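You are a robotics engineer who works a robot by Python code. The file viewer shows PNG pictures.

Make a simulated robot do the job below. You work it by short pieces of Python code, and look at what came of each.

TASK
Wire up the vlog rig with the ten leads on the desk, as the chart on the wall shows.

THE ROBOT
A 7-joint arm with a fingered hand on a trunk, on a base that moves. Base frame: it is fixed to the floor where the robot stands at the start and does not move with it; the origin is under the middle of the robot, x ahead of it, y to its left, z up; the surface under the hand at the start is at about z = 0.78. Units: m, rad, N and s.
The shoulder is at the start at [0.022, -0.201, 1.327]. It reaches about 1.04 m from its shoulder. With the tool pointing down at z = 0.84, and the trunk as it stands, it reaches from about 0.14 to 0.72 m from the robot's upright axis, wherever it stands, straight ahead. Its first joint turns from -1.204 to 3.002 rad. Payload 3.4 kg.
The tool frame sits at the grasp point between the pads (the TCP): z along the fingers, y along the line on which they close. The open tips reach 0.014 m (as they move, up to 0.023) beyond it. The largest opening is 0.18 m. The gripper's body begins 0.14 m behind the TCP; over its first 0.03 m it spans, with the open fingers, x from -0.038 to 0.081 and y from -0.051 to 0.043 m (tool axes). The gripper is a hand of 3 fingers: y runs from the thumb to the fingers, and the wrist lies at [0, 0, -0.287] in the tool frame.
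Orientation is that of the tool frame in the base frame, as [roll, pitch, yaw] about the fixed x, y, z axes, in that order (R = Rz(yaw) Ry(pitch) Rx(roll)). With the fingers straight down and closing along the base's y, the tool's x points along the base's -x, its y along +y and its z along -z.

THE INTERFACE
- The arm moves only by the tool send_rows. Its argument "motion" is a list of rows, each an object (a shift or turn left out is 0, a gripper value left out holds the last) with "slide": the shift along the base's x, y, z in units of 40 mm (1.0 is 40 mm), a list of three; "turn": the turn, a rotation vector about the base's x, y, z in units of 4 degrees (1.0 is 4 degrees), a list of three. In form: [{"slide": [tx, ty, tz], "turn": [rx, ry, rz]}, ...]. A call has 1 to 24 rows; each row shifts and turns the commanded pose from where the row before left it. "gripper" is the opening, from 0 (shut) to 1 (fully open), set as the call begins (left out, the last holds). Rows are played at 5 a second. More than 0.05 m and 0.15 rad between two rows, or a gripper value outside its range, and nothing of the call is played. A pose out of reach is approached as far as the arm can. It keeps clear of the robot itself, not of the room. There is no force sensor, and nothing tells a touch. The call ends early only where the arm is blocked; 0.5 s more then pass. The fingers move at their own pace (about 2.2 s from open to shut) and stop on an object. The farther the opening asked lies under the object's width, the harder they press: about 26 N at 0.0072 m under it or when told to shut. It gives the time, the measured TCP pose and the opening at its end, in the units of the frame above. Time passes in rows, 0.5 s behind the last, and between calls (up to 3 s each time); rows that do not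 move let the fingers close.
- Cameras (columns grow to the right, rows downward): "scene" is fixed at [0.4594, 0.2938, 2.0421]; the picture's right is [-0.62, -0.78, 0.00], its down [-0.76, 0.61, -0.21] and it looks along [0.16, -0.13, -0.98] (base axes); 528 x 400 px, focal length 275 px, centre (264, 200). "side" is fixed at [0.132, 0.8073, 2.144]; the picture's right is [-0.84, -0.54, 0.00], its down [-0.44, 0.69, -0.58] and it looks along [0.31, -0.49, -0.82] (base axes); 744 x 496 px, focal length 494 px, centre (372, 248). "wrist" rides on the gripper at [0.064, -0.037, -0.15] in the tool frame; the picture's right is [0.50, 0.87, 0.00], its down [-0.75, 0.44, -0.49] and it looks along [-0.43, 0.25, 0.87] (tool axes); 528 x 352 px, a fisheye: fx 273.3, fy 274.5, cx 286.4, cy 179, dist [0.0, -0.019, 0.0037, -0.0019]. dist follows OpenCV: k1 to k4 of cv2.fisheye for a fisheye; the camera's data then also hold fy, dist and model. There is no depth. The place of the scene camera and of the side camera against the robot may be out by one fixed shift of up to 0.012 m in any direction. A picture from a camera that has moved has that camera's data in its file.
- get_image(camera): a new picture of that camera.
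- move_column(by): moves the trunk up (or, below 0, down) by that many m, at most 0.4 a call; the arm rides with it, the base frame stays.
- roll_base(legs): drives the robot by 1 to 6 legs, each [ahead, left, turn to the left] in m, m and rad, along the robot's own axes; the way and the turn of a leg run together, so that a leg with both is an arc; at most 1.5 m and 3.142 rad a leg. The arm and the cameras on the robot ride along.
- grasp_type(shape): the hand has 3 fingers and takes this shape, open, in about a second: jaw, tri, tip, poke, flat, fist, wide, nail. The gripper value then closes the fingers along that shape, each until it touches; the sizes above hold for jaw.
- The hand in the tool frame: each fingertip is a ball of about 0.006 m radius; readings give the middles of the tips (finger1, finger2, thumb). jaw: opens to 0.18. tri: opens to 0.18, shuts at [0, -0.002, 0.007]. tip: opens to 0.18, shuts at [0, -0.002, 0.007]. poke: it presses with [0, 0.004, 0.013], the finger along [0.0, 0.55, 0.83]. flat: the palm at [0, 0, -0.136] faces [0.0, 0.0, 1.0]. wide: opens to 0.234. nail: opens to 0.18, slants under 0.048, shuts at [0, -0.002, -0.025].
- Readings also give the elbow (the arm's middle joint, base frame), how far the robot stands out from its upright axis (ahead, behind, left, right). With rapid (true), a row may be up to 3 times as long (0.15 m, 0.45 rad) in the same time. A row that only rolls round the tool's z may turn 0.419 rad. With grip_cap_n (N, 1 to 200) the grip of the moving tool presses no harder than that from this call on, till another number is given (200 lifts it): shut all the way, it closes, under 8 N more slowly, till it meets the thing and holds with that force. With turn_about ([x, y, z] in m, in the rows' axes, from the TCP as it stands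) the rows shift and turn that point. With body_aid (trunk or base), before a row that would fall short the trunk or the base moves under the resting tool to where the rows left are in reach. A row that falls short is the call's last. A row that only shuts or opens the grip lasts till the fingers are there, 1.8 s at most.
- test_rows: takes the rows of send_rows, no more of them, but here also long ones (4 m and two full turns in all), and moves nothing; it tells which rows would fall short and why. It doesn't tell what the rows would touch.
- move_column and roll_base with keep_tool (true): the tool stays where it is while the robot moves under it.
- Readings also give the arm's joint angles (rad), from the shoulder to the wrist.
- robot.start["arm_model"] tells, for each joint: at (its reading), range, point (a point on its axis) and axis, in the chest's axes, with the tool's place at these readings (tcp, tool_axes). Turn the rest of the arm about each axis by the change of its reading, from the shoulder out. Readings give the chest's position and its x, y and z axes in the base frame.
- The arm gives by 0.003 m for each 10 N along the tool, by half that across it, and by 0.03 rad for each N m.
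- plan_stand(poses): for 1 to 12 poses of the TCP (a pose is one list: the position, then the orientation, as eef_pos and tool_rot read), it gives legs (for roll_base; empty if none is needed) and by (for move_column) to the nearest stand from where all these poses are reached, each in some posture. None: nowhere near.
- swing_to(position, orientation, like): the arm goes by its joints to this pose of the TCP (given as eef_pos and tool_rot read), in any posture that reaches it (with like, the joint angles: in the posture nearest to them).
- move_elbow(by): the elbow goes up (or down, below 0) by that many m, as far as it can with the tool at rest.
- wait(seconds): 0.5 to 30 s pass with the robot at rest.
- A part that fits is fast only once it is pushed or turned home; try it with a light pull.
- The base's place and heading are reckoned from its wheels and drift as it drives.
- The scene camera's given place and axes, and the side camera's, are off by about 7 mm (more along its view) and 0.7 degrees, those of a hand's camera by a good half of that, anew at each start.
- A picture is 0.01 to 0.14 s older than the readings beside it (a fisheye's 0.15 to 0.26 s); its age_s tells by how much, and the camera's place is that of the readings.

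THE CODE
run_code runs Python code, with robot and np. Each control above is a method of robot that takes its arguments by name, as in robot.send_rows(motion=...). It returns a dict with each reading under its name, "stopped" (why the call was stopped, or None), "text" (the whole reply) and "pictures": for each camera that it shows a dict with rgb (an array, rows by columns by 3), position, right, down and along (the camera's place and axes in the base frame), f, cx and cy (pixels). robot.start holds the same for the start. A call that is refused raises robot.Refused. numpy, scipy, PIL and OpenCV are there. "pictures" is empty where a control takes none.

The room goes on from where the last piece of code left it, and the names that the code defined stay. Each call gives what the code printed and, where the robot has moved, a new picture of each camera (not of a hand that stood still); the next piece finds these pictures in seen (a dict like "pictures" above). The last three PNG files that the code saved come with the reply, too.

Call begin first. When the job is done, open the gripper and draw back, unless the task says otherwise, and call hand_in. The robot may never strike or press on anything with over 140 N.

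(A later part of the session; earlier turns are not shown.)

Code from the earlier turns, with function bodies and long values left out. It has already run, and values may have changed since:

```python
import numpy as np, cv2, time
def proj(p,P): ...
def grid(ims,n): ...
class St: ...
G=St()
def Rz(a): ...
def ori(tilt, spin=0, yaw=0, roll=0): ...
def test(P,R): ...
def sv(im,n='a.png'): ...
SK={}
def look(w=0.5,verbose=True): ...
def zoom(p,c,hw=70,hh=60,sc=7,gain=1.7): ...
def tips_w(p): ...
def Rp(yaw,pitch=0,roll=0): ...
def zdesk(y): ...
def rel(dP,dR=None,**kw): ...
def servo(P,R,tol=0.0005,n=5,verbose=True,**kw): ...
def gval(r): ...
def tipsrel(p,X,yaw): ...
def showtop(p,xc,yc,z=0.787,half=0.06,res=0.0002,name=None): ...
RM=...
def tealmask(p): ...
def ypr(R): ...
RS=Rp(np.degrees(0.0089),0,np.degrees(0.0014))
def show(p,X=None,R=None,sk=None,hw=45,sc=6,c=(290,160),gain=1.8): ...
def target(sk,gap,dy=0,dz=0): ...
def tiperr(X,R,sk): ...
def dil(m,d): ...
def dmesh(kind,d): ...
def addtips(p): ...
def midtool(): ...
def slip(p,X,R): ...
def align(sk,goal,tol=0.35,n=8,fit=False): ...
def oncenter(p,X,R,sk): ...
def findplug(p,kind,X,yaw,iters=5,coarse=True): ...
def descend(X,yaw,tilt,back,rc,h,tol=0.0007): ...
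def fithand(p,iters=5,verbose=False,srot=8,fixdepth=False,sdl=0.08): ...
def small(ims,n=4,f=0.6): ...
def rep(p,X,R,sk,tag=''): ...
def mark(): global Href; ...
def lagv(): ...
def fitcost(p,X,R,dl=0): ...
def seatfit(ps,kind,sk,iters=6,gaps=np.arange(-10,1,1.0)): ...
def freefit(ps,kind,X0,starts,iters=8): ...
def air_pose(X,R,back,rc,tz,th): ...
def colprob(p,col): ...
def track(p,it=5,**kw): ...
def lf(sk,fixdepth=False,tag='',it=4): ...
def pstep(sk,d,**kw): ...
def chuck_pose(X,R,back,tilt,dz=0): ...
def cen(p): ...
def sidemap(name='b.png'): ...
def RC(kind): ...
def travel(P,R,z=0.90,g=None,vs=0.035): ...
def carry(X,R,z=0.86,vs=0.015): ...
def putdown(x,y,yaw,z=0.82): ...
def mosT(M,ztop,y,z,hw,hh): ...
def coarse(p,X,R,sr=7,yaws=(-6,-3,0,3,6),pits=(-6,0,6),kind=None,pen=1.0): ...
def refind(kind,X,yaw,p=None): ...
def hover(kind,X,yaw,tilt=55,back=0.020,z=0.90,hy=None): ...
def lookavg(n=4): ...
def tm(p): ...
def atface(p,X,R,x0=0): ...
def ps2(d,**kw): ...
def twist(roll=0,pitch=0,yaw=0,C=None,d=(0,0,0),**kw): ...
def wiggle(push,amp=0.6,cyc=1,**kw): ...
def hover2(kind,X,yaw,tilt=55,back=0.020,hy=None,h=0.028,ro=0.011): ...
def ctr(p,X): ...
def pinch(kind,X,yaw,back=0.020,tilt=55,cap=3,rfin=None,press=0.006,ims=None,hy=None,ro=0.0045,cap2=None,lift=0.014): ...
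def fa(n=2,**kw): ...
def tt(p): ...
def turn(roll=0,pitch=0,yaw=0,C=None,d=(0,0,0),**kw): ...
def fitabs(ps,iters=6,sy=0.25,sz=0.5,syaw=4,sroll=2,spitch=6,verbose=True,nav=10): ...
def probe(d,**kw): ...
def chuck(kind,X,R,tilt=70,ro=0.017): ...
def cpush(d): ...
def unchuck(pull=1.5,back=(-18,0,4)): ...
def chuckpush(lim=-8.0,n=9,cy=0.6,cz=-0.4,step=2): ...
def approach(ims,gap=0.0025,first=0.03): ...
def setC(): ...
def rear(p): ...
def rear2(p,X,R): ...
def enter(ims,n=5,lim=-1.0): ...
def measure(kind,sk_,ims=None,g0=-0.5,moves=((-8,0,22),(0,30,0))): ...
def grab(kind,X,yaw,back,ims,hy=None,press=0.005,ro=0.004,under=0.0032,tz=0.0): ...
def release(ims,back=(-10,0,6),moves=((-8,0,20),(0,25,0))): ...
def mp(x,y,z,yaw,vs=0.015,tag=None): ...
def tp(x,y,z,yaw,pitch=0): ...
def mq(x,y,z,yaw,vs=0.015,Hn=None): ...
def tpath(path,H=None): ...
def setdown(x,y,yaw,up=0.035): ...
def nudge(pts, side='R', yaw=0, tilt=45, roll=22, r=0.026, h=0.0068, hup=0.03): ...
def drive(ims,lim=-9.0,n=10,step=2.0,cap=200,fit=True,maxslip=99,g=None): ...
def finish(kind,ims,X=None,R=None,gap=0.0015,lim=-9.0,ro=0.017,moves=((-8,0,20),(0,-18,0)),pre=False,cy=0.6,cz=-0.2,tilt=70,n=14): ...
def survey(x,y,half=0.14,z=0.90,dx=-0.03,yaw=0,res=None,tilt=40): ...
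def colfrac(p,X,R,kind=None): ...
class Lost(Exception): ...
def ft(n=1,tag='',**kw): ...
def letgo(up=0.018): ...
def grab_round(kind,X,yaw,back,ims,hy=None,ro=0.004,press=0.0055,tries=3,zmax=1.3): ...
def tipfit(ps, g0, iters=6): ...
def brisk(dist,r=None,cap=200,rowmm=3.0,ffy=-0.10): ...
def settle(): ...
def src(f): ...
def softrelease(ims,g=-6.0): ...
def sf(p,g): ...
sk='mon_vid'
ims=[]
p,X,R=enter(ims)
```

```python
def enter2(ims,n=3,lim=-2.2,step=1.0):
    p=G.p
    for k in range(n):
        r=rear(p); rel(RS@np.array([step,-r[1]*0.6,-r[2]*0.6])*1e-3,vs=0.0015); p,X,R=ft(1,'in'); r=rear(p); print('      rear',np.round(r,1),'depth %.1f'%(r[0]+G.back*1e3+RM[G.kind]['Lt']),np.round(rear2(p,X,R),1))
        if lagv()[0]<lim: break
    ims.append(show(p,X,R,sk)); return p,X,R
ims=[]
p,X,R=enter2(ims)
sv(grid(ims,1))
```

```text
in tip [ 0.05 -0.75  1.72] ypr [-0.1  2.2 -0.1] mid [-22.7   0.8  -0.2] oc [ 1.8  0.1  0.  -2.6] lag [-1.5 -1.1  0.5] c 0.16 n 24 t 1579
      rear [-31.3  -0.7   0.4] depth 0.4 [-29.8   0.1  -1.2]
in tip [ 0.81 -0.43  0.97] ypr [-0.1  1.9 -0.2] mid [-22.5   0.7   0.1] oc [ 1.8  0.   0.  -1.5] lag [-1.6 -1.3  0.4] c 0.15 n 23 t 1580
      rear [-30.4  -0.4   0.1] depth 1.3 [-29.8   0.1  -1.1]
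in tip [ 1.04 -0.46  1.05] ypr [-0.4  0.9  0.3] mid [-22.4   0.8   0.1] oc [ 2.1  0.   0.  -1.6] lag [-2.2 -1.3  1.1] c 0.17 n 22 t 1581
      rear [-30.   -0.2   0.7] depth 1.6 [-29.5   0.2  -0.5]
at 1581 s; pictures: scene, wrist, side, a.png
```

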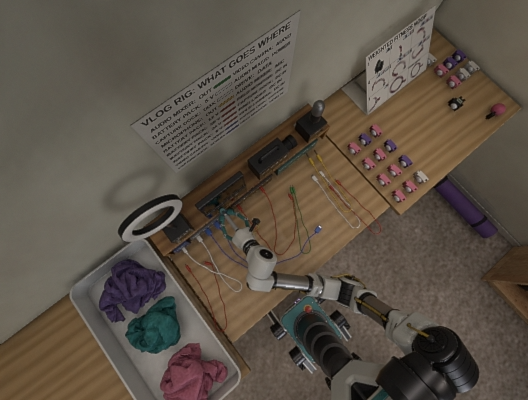

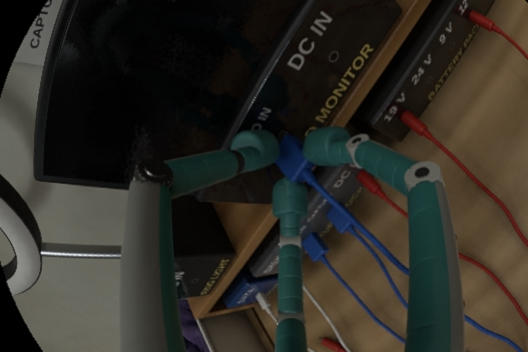

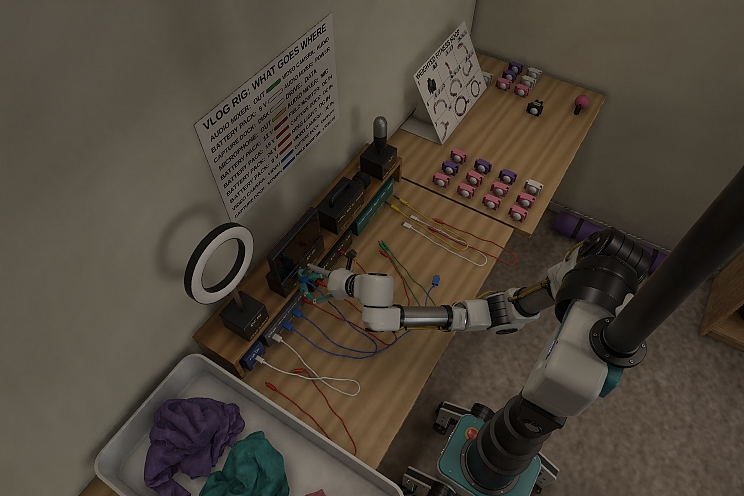

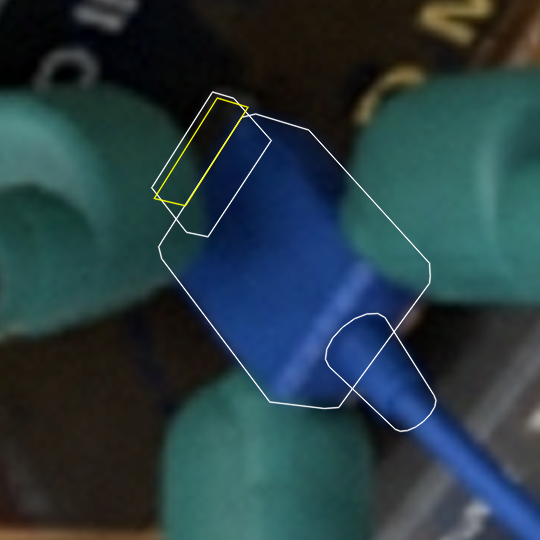

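```python
ims=[]
p,X,R=drive(ims)
sv(grid(ims,1))
```

```text
dr rear [-29.7  -0.1  -0.5] lag [-3.  -1.3  0.4] thumb -17.5 gap -7.3 slip 0.5 oc [ 2.1  0.3 -1. ] ypr [ 0.2  2.8 -0.2] c 0.16 fz [-0.2 -1.4] w 0.0176
dr rear [-28.5   0.2   0.1] lag [-3.7 -0.9  0.6] thumb -16.2 gap -6.3 slip 0.7 oc [ 3.2  0.4 -1.1] ypr [-0.3  2.1  0.6] c 0.18 fz [-0.7 -0.8] w 0.0175
dr rear [-27.   -0.2  -0.2] lag [-4.2 -0.9  0.4] thumb -14.7 gap -4.8 slip 0.7 oc [ 5.3  0.3 -1.9] ypr [-0.8  3.7  0.3] c 0.20 fz [-0.9 -1. ] w 0.0175
dr rear [-24.2  -0.4   0.6] lag [-3.4 -1.   1. ] thumb -12.0 gap -2.1 slip 0.7 oc [ 7.9  0.2 -1.8] ypr [-0.3  1.6  0.5] c 0.20 fz [-0.2 -0.2] w 0.0176
dr rear [-23.1  -0.3   0.2] lag [-4.3 -1.   1.2] thumb -10.8 gap -0.8 slip 0.6 oc [ 9.   0.7 -1.5] ypr [0.6 2.2 0.6] c 0.16 fz [-0.5 -0.6] w 0.0176
dr rear [-22.5  -0.3   0.6] lag [-5.7 -0.9  1.7] thumb -10.2 gap -0.6 slip 1.0 oc [ 9.   0.5 -1.3] ypr [0.2 1.6 1. ] c 0.16 fz [-0.1 -0.2] w 0.0179
dr rear [-22.   -0.    0.3] lag [-7.2 -0.6  1.9] thumb -9.7 gap -0.3 slip 1.2 oc [ 9.   0.3 -0.8] ypr [-0.3  1.8  0.3] c 0.16 fz [-0.4 -0.5] w 0.0179
dr rear [-21.5   0.1   0.4] lag [-8.6 -0.3  2.2] thumb -9.2 gap -0.1 slip 1.5 oc [ 9.   0.4 -0.4] ypr [-0.1  1.8  0.5] c 0.17 fz [-0.4 -0.5] w 0.0179
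dr rear [-20.1  -0.1   0.4] lag [-9.2 -0.2  2.5] thumb -7.8 gap -0.2 slip 3.1 oc [8.4 0.4 0.2] ypr [0.6 1.  0.5] c 0.15 fz [-0.4 -0.4] w 0.0178
at 1592 s; pictures: scene, wrist, side, a.png
```

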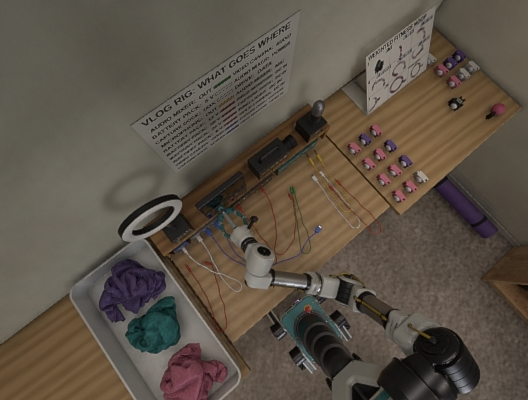

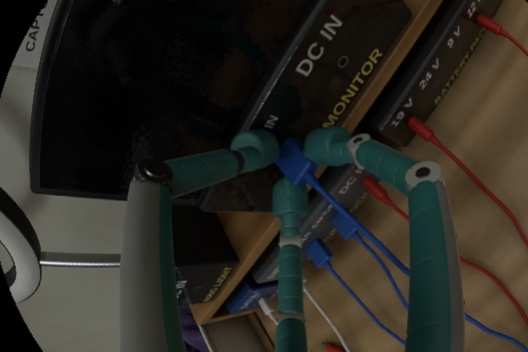

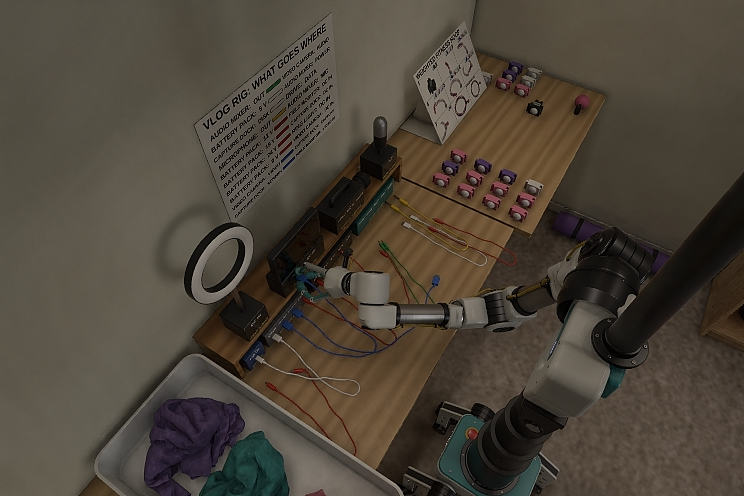

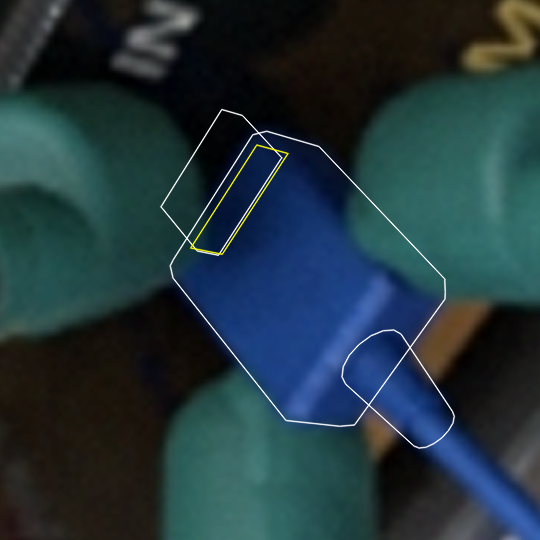

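```python
ims=[]
x=release(ims)
small(ims,2,0.9)
```

```text
mon_vid body front (gap,y,z) [-1.02  0.43  0.1 ] ypr [-1.7 -3.6  0.1] dl 0.18 cost 0.14
at 1601 s; pictures: scene, wrist, side, a.png
```

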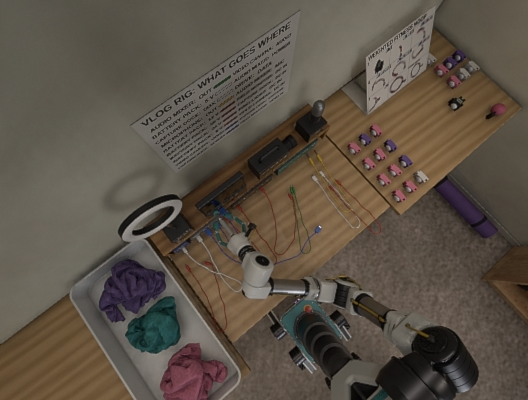

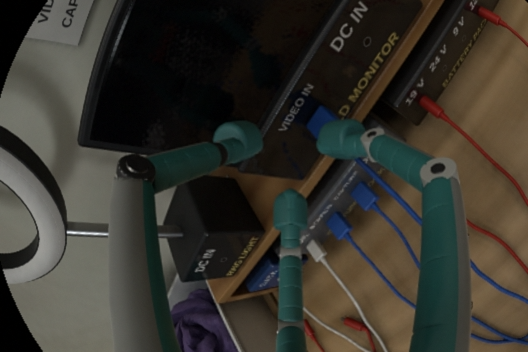

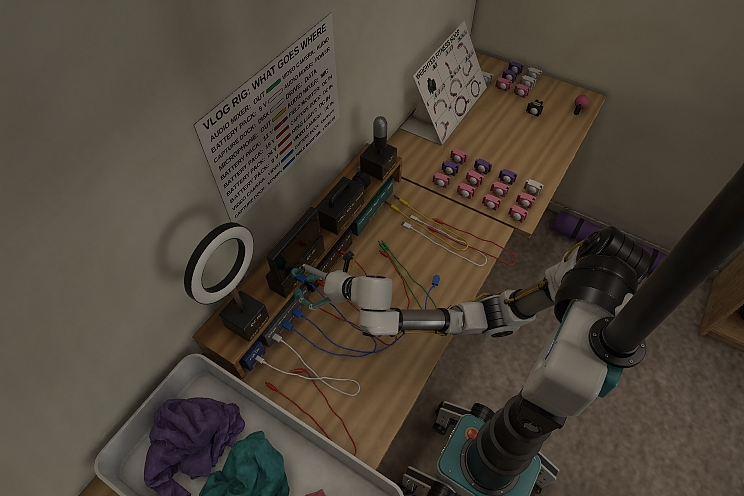

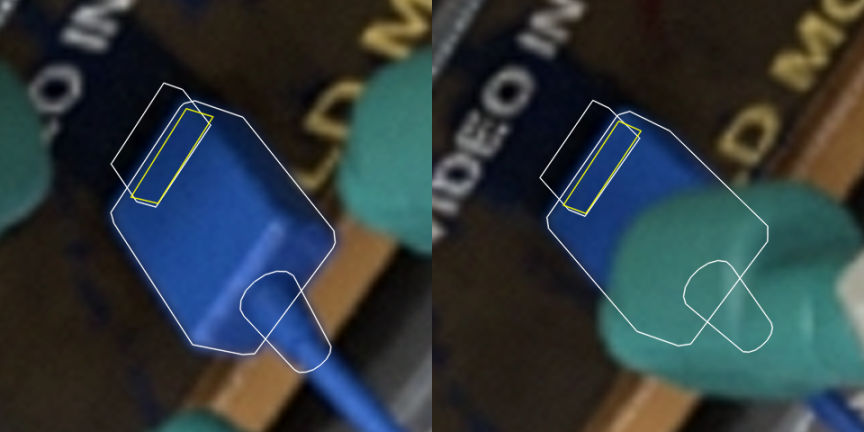

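```python
ims=[]
x=finish('hdmi',ims,pre=True,ro=0.02,cz=0.3)
small(ims,3,0.8)
```

```text
chuck cen [-36.9   1.    0.2] w 0.0
[ 2.  -0.3  0.1] cen [-36.3   0.4   0.6] lag [-1.7  0.1  0.6] w 0.0
[ 2.   0.2 -0.2] cen [-36.2   0.3   0.5] lag [-3.6 -0.1  0.7] w 0.0
[ 2.   0.2 -0.1] cen [-36.1   0.2   0.3] lag [-5.5 -0.5  0.6] w 0.0
[2.  0.3 0. ] cen [-35.9   0.1   0. ] lag [-7.3 -0.8  0.4] w 0.0
[2.  0.3 0.2] cen [-35.9   0.6  -0.5] lag [-9.2 -1.   0.4] w 0.0
[-9.2 -0.9  0.4] cen [-36.4   0.1   0.5] lag [-0.5 -0.5  0.2] w 0.0
mon_vid body front (gap,y,z) [-1.38  0.1   0.1 ] ypr [1.  5.7 1.2] dl 0.15 cost 0.15
at 1624 s; pictures: scene, wrist, side, a.png
```

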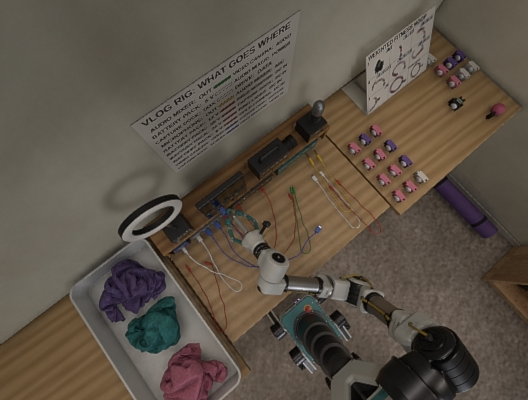

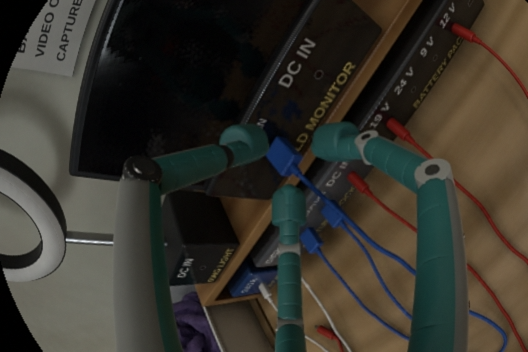

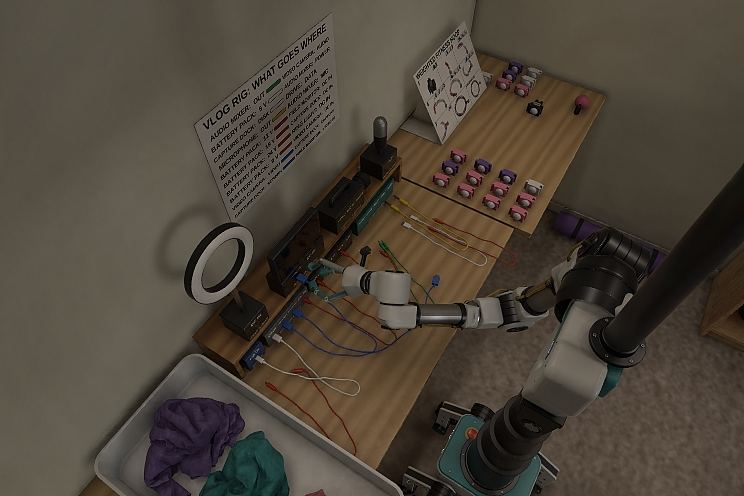

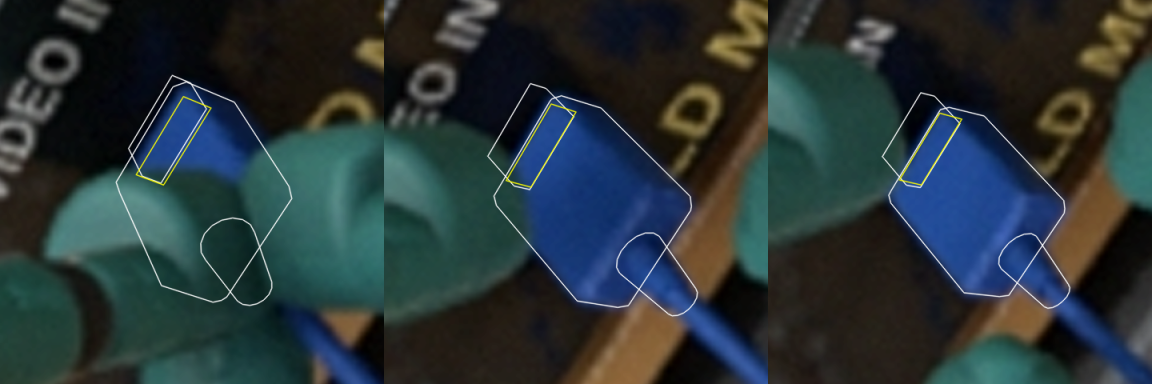

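```python
ims=[]
robot.wait(seconds=10)
def meas3(kind,sk_,ims,moves=((0,-22,4),(0,22,18),(0,26,0)),g=-0.8,first=True):
    ps=[look(0.5,False)] if first else []
    for d in moves: rel(RS@np.array(d)*1e-3,vs=0.015); ps.append(look(0.5,False))
    x,(m_,X,R)=seatfit(ps,kind,sk_,10,gaps=[g])
    for q in ps: ims.append(show(q,X,R,sk_,c=ctr(q,X-RS[:,0]*0.012),hw=36,sc=6,gain=2.5))
    return x
rel([0,0,0],gripper=gval(0.04),hold=2)
x=meas3('hdmi',sk,ims)
sv(grid(ims,4))
```

```text
mon_vid body front (gap,y,z) [-1.26  0.04  0.01] ypr [0.8 5.2 0.5] dl 0.14 cost 0.16
at 1640 s; pictures: scene, wrist, side, a.png
```

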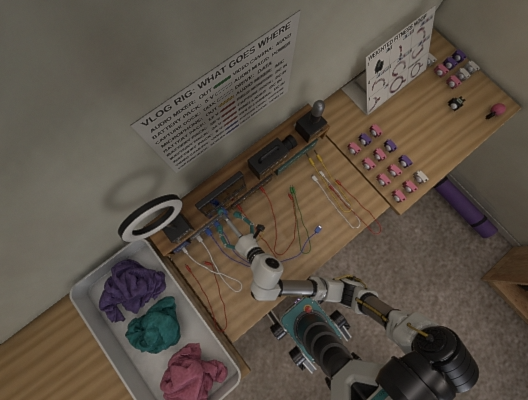

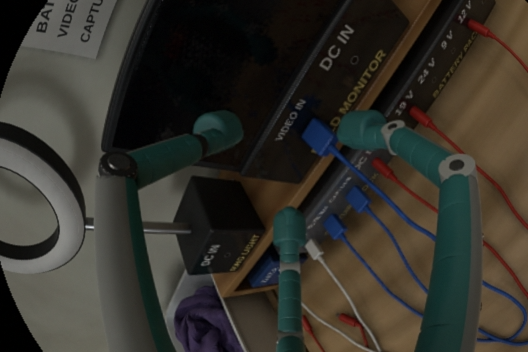

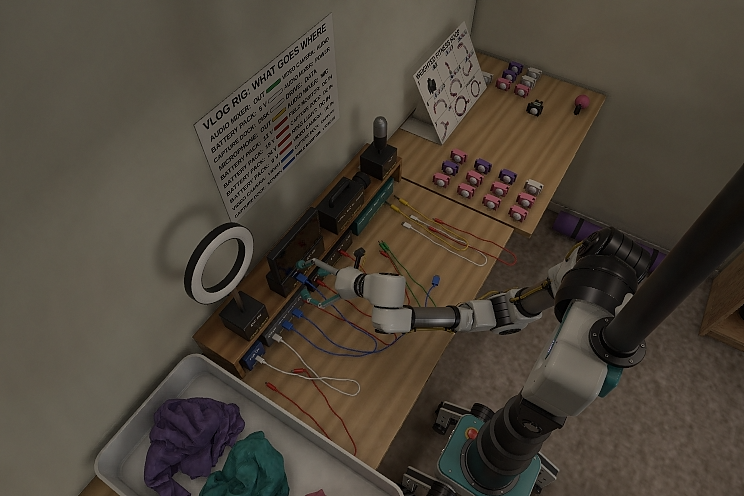

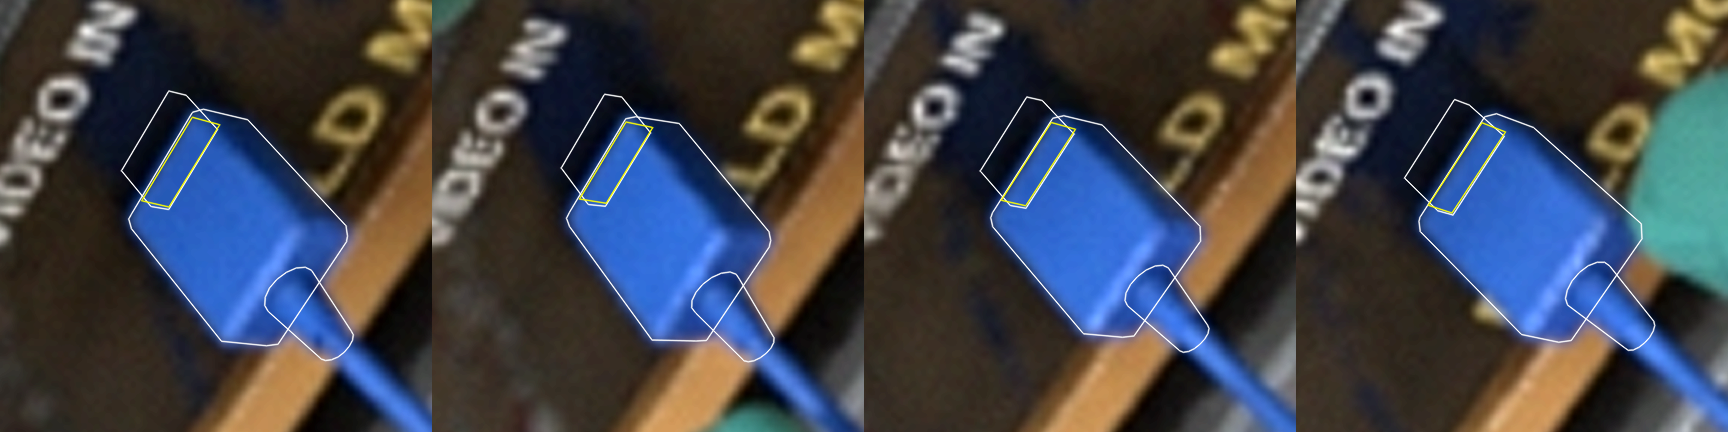

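```python
rel([-0.03,0,0.01],vs=0.015); look(0.5,False)
travel([0.56,0.42,0.97],ori(40,90,0),z=0.97,g=gval(0.06))
o=survey(0.50,0.48,half=0.2,z=0.93,dx=0.0); sv(o,'a.png')
travel([0.5,0.1,1.02],ori(40,90,0),z=1.0); travel([0.5,-0.28,1.08],ori(40,90,0),z=1.0); sidemap('b.png')
```

```text
nlm 7 elbow [0.1445, 0.2349, 0.9891]
at 1656 s; pictures: scene, wrist, side, a.png, b.png
```

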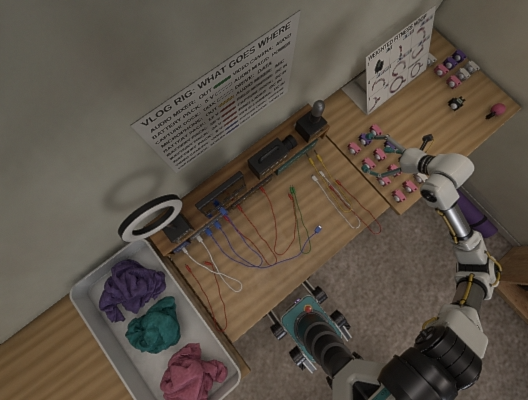

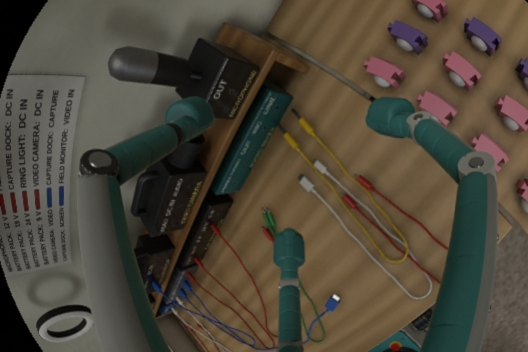

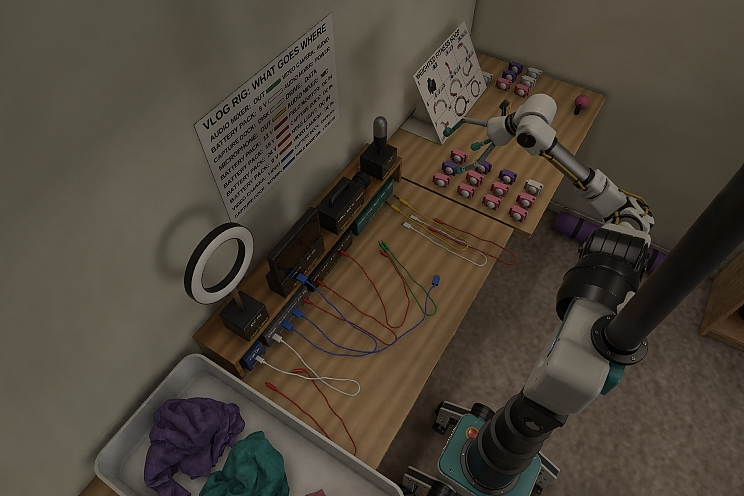

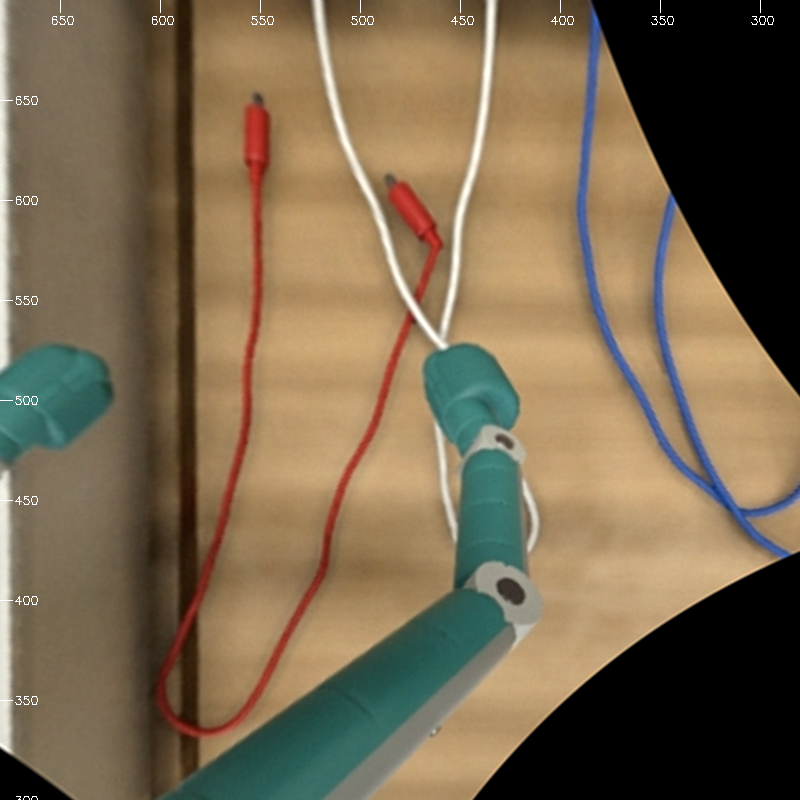

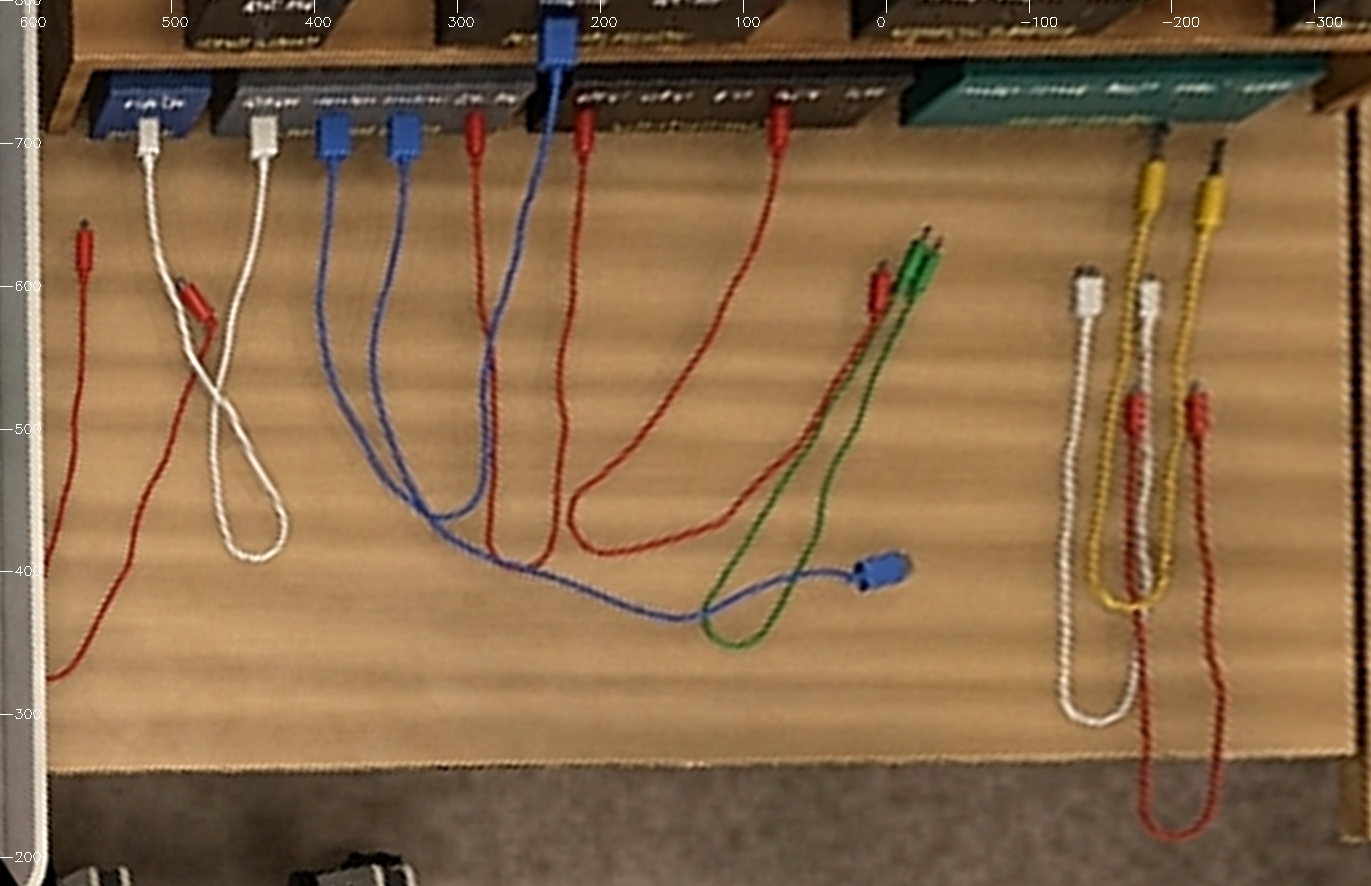

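```python
def cordat(p,x,y,col,yaw=0,half=0.012):
    a=Rz(yaw); s=np.arange(-half,half,0.0003); out=[]
    S=colprob(p,col); S[tealmask(p)>0]=-1
    for d in (-0.008,0,0.008):
        pts=np.array([[x,y,zdesk(y)+0.0022]])+a[:,0]*d+s[:,None]*a[:,1]; u=proj(p,pts).astype(np.float32)
        v=cv2.remap(S.astype(np.float32),u[None,:,0],u[None,:,1],cv2.INTER_LINEAR)[0]; w=np.maximum(v,0)
        out.append((w@s)/w.sum() if w.sum()>0 else np.nan)
    print('cord off',np.round(np.array(out)*1e3,1)); o=np.nanmean(out)
    return np.array([x,y,zdesk(y)+0.0022])+a[:,1]*o
def cpose(q,yaw,tilt,r,h):
    R=ori(tilt,90,yaw); return np.array([q[0],q[1],zdesk(q[1])+h])-R@np.array([0,r/2,0.007]),R
travel([0.5,0.1,1.02],ori(40,90,0),z=1.0); travel([0.52,0.42,0.97],ori(40,90,0),z=0.97)
P,R=cpose((0.48,0.497),-8,40,0.018,0.03)
travel(P,R,z=0.90,g=gval(0.018)); p=look(0.5,False)
print(test(*cpose((0.37,0.52),0,40,0.008,0.006))[:200])
q=cordat(p,0.482,0.497,'red',-20); print(q)
showtop(p,0.52,0.49,z=0.7835,half=0.08,name='b.png')
```

```text
every row is in reach
fingertips at the last pose, as now bent (base frame): [[0.366, 0.504, 0.784], [0.366, 0.534, 0.784], [0.387, 0.519, 0.801]]
cord off [ 0.3 -0.6  nan]
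[0.4819 0.4969 0.7841]
at 1667 s; pictures: scene, wrist, side, b.png
```

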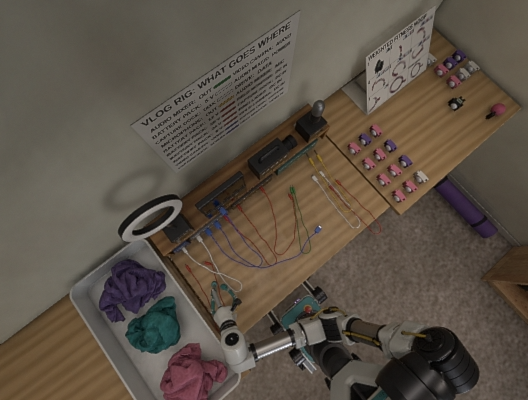

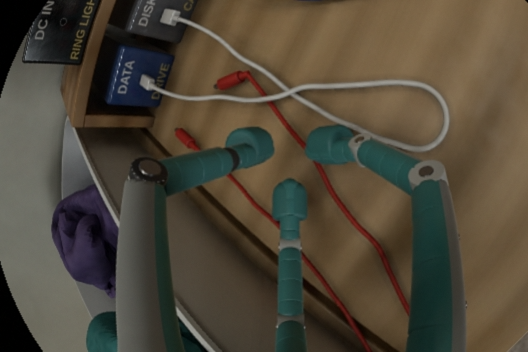

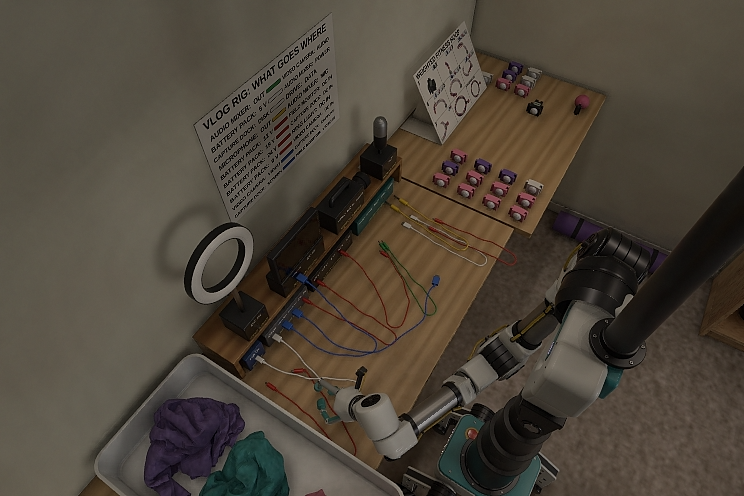

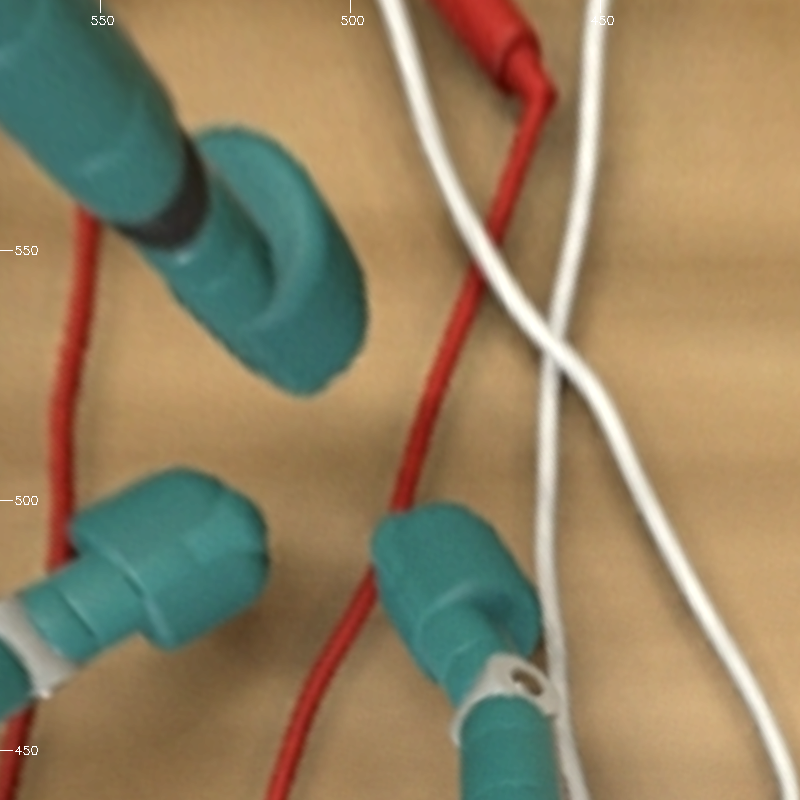

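```python
def cordpinch(q,yaw,tilt=40,cap=5):
    P,R=cpose(q,yaw,tilt,0.012,0.012); p=G.p
    rel(P-p['Pt'],R@p['Rt'].T,vs=0.008,gripper=gval(0.012),grip_cap_n=200); p=servo(P,R,0.0008,3,False)
    t=tips_w(p); h=t[:2,2].mean()-zdesk(q[1]); rel([0,0,0.0052-h],vs=0.004)
    rel([0,0,-0.0018],gripper=0,grip_cap_n=cap,hold=5); p=look(0.5,False); t=tips_w(p); print('cordpinch w',G.r['width'],np.round((t-[q[0],q[1],zdesk(q[1])])*1e3,1).tolist()); return p
ims=[]
p=cordpinch(q,-8); ims.append(show(p))
rel([-0.005,0.001,0.003],vs=0.003)
rel([-0.035,0.010,0.001],Rz(3),vs=0.004); p=look(0.5,False); print(G.r['width'],np.round(tips_w(p)*1e3)); ims.append(show(p))
sv(grid(ims,2))
showtop(p,0.52,0.49,z=0.7835,half=0.08,name='b.png')
```

```text
cordpinch w 0.0 [[0.7, -5.7, 5.4], [2.5, 3.5, 6.0], [8.0, -1.3, 10.4]]
0.0 [[444. 502. 791.]
 [445. 513. 791.]
 [451. 507. 796.]]
at 1680 s; pictures: scene, wrist, side, a.png, b.png
```

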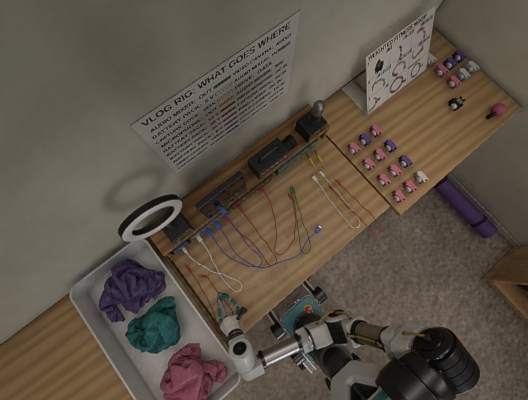

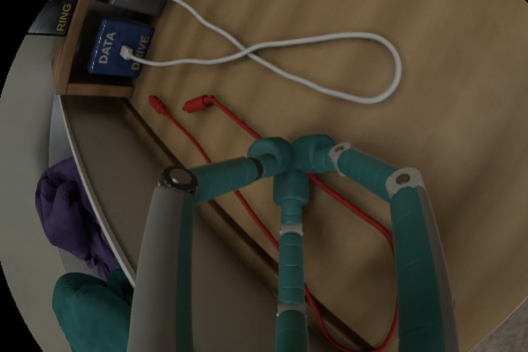

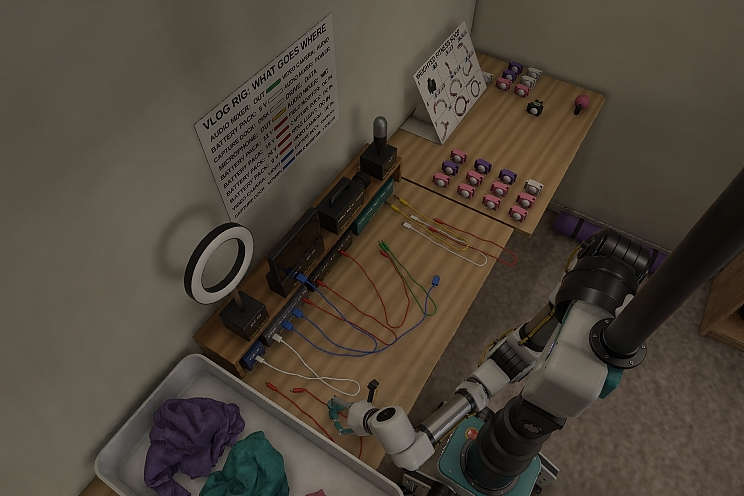

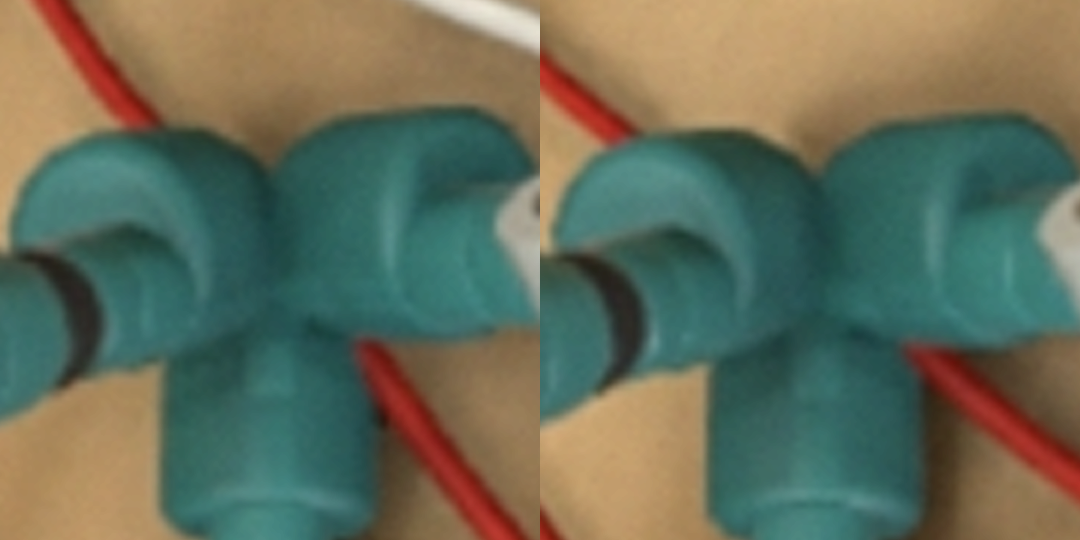

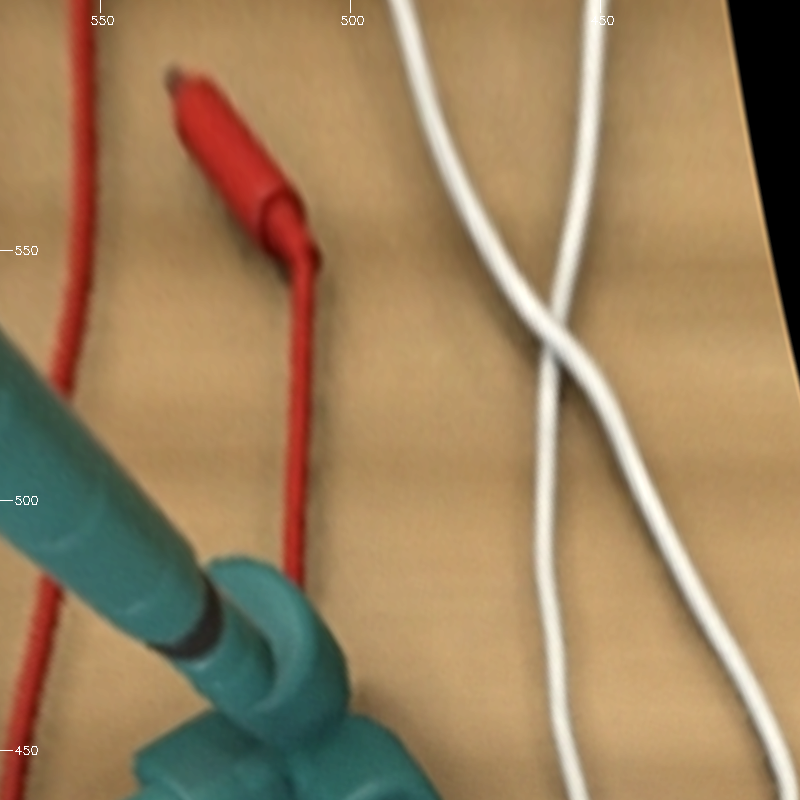

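```python
rel([-0.008,-0.003,-0.001],vs=0.004)
rel([0,0,0],gripper=gval(0.014),hold=3); rel([0,0,0.035],vs=0.01,grip_cap_n=200); look(0.5,False)
sk='b24'
X,yaw=hover2('dc',[0.574,0.529],33,back=0.021,hy=25); p=G.p
ims=[show(p,X,Rp(yaw),c=ctr(p,X-Rp(yaw)[:,0]*0.025),hw=45)]
sv(grid(ims,1))
showtop(p,0.56,0.515,half=0.06,name='b.png')
```

```text
found [568.1 545.1 787.3] 44.0 cost 0.23 nlm 2
at 1690 s; pictures: scene, wrist, side, a.png, b.png
```

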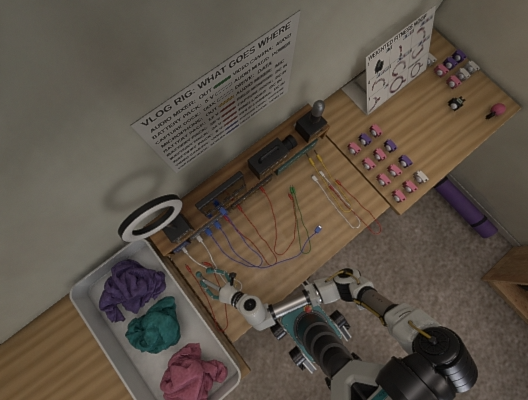

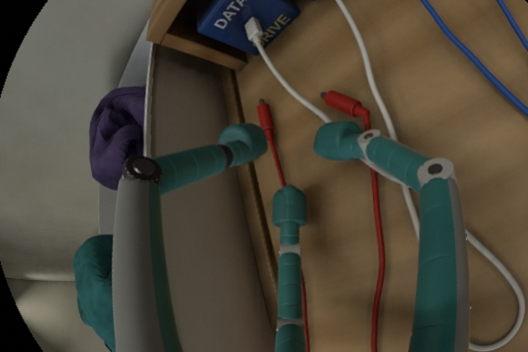

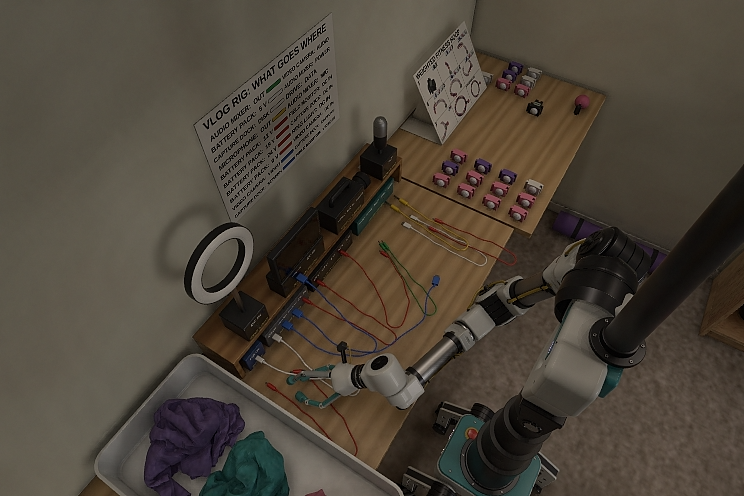

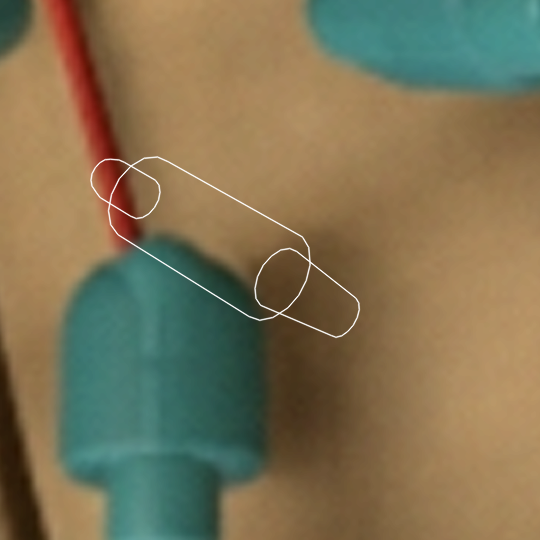

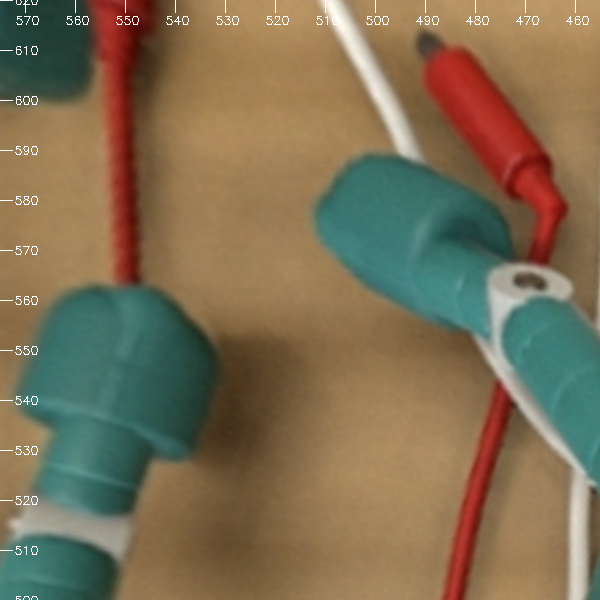

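```python
rel([-0.01,0,0.03],vs=0.015); look(0.5,False)
o1=survey(0.50,0.48,half=0.2,z=0.93,dx=0.0); pA=G.p; sv(o1,'a.png')
P,R=cpose((0.53,0.53),20,50,0.05,0.05)
travel(P,R,z=0.88,g=gval(0.05)); pB=look(0.5,False); print(pB['nlm'])
o=zoom(pB,ctr(pB,np.array([0.58,0.47,0.787])),75,75,5,1.8)[0]; sv(o,'b.png')
```

```text
nlm 7 elbow [0.1908, 0.1987, 0.9929]
2
at 1698 s; pictures: scene, wrist, side, a.png, b.png
```

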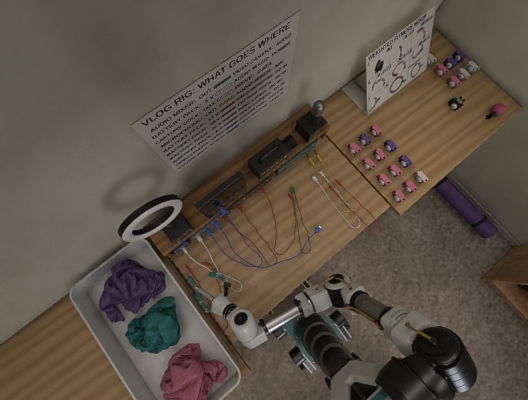

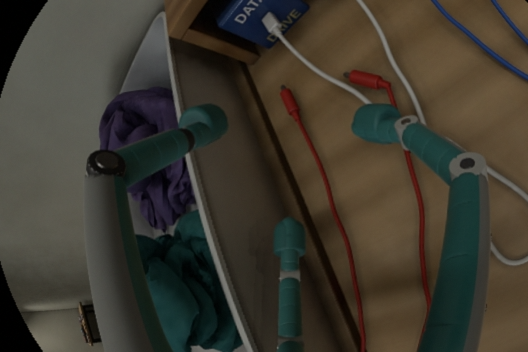

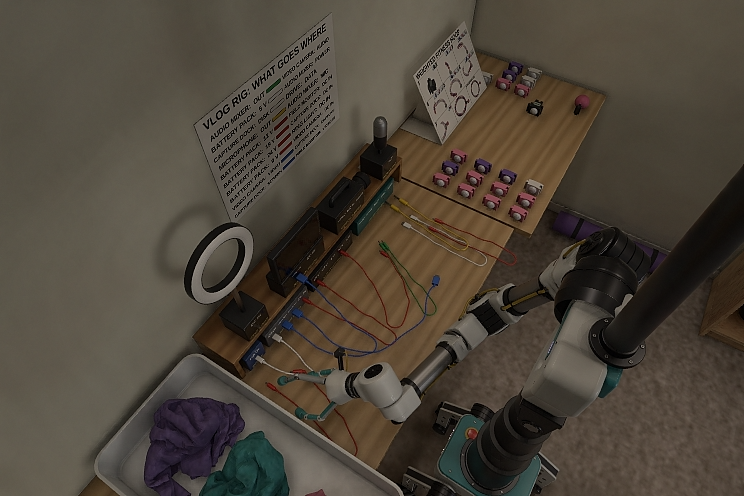

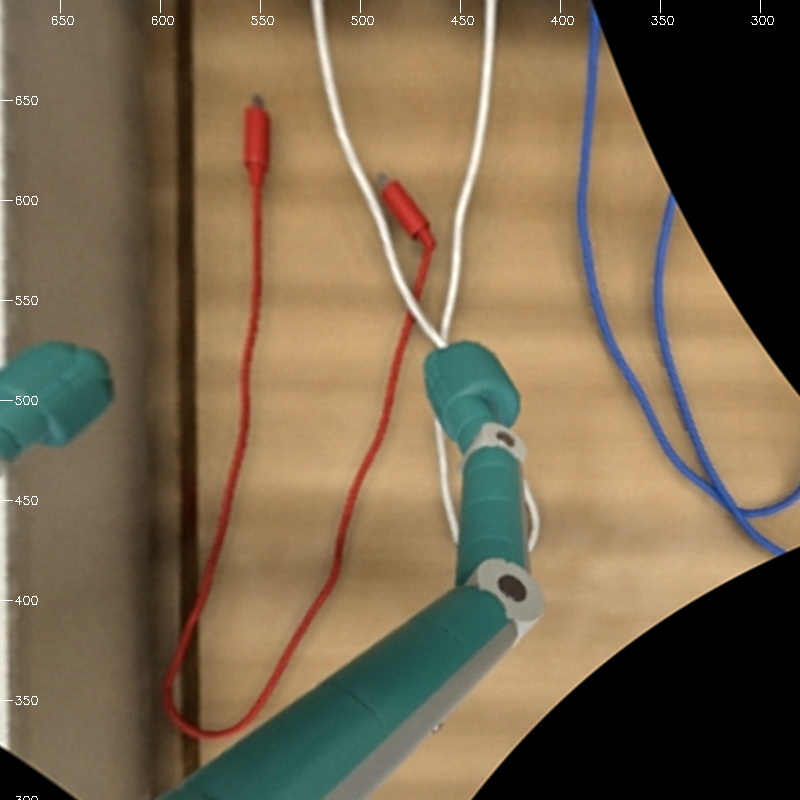

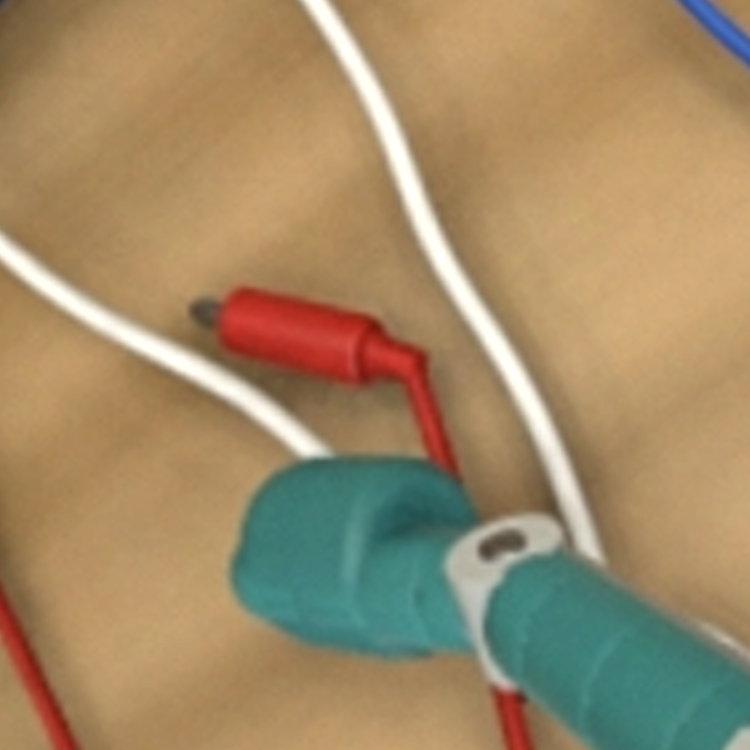

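```python
P,R=cpose((0.505,0.485),-10,40,0.018,0.03)
travel(P,R,z=0.86,g=gval(0.018)); p=look(0.5,False)
q=cordat(p,0.505,0.484,'red',-14); print(q)
ims=[]
p=cordpinch(q,-10); ims.append(showtop(p,0.54,0.50,z=0.7835,half=0.09,res=0.0004))
rel([-0.004,0.006,0.002],vs=0.003)
rel([-0.008,0.018,0.0],Rz(2),vs=0.004); p=look(0.5,False); ims.append(showtop(p,0.54,0.50,z=0.7835,half=0.09,res=0.0004))
rel([-0.004,0.008,-0.002],Rz(2),vs=0.004); p=look(3,False); ims.append(showtop(p,0.54,0.50,z=0.7835,half=0.09,res=0.0004)); print(np.round(tips_w(p)*1e3))
sv(grid(ims,3))
```

```text
cord off [0.8 1.4 nan]
[0.5053 0.4851 0.7841]
cordpinch w 0.0 [[3.8, -3.5, 6.0], [5.2, 4.3, 5.2], [10.2, -0.9, 9.8]]
[[492. 512. 788.]
 [492. 520. 788.]
 [499. 515. 792.]]
at 1716 s; pictures: scene, wrist, side, a.png
```

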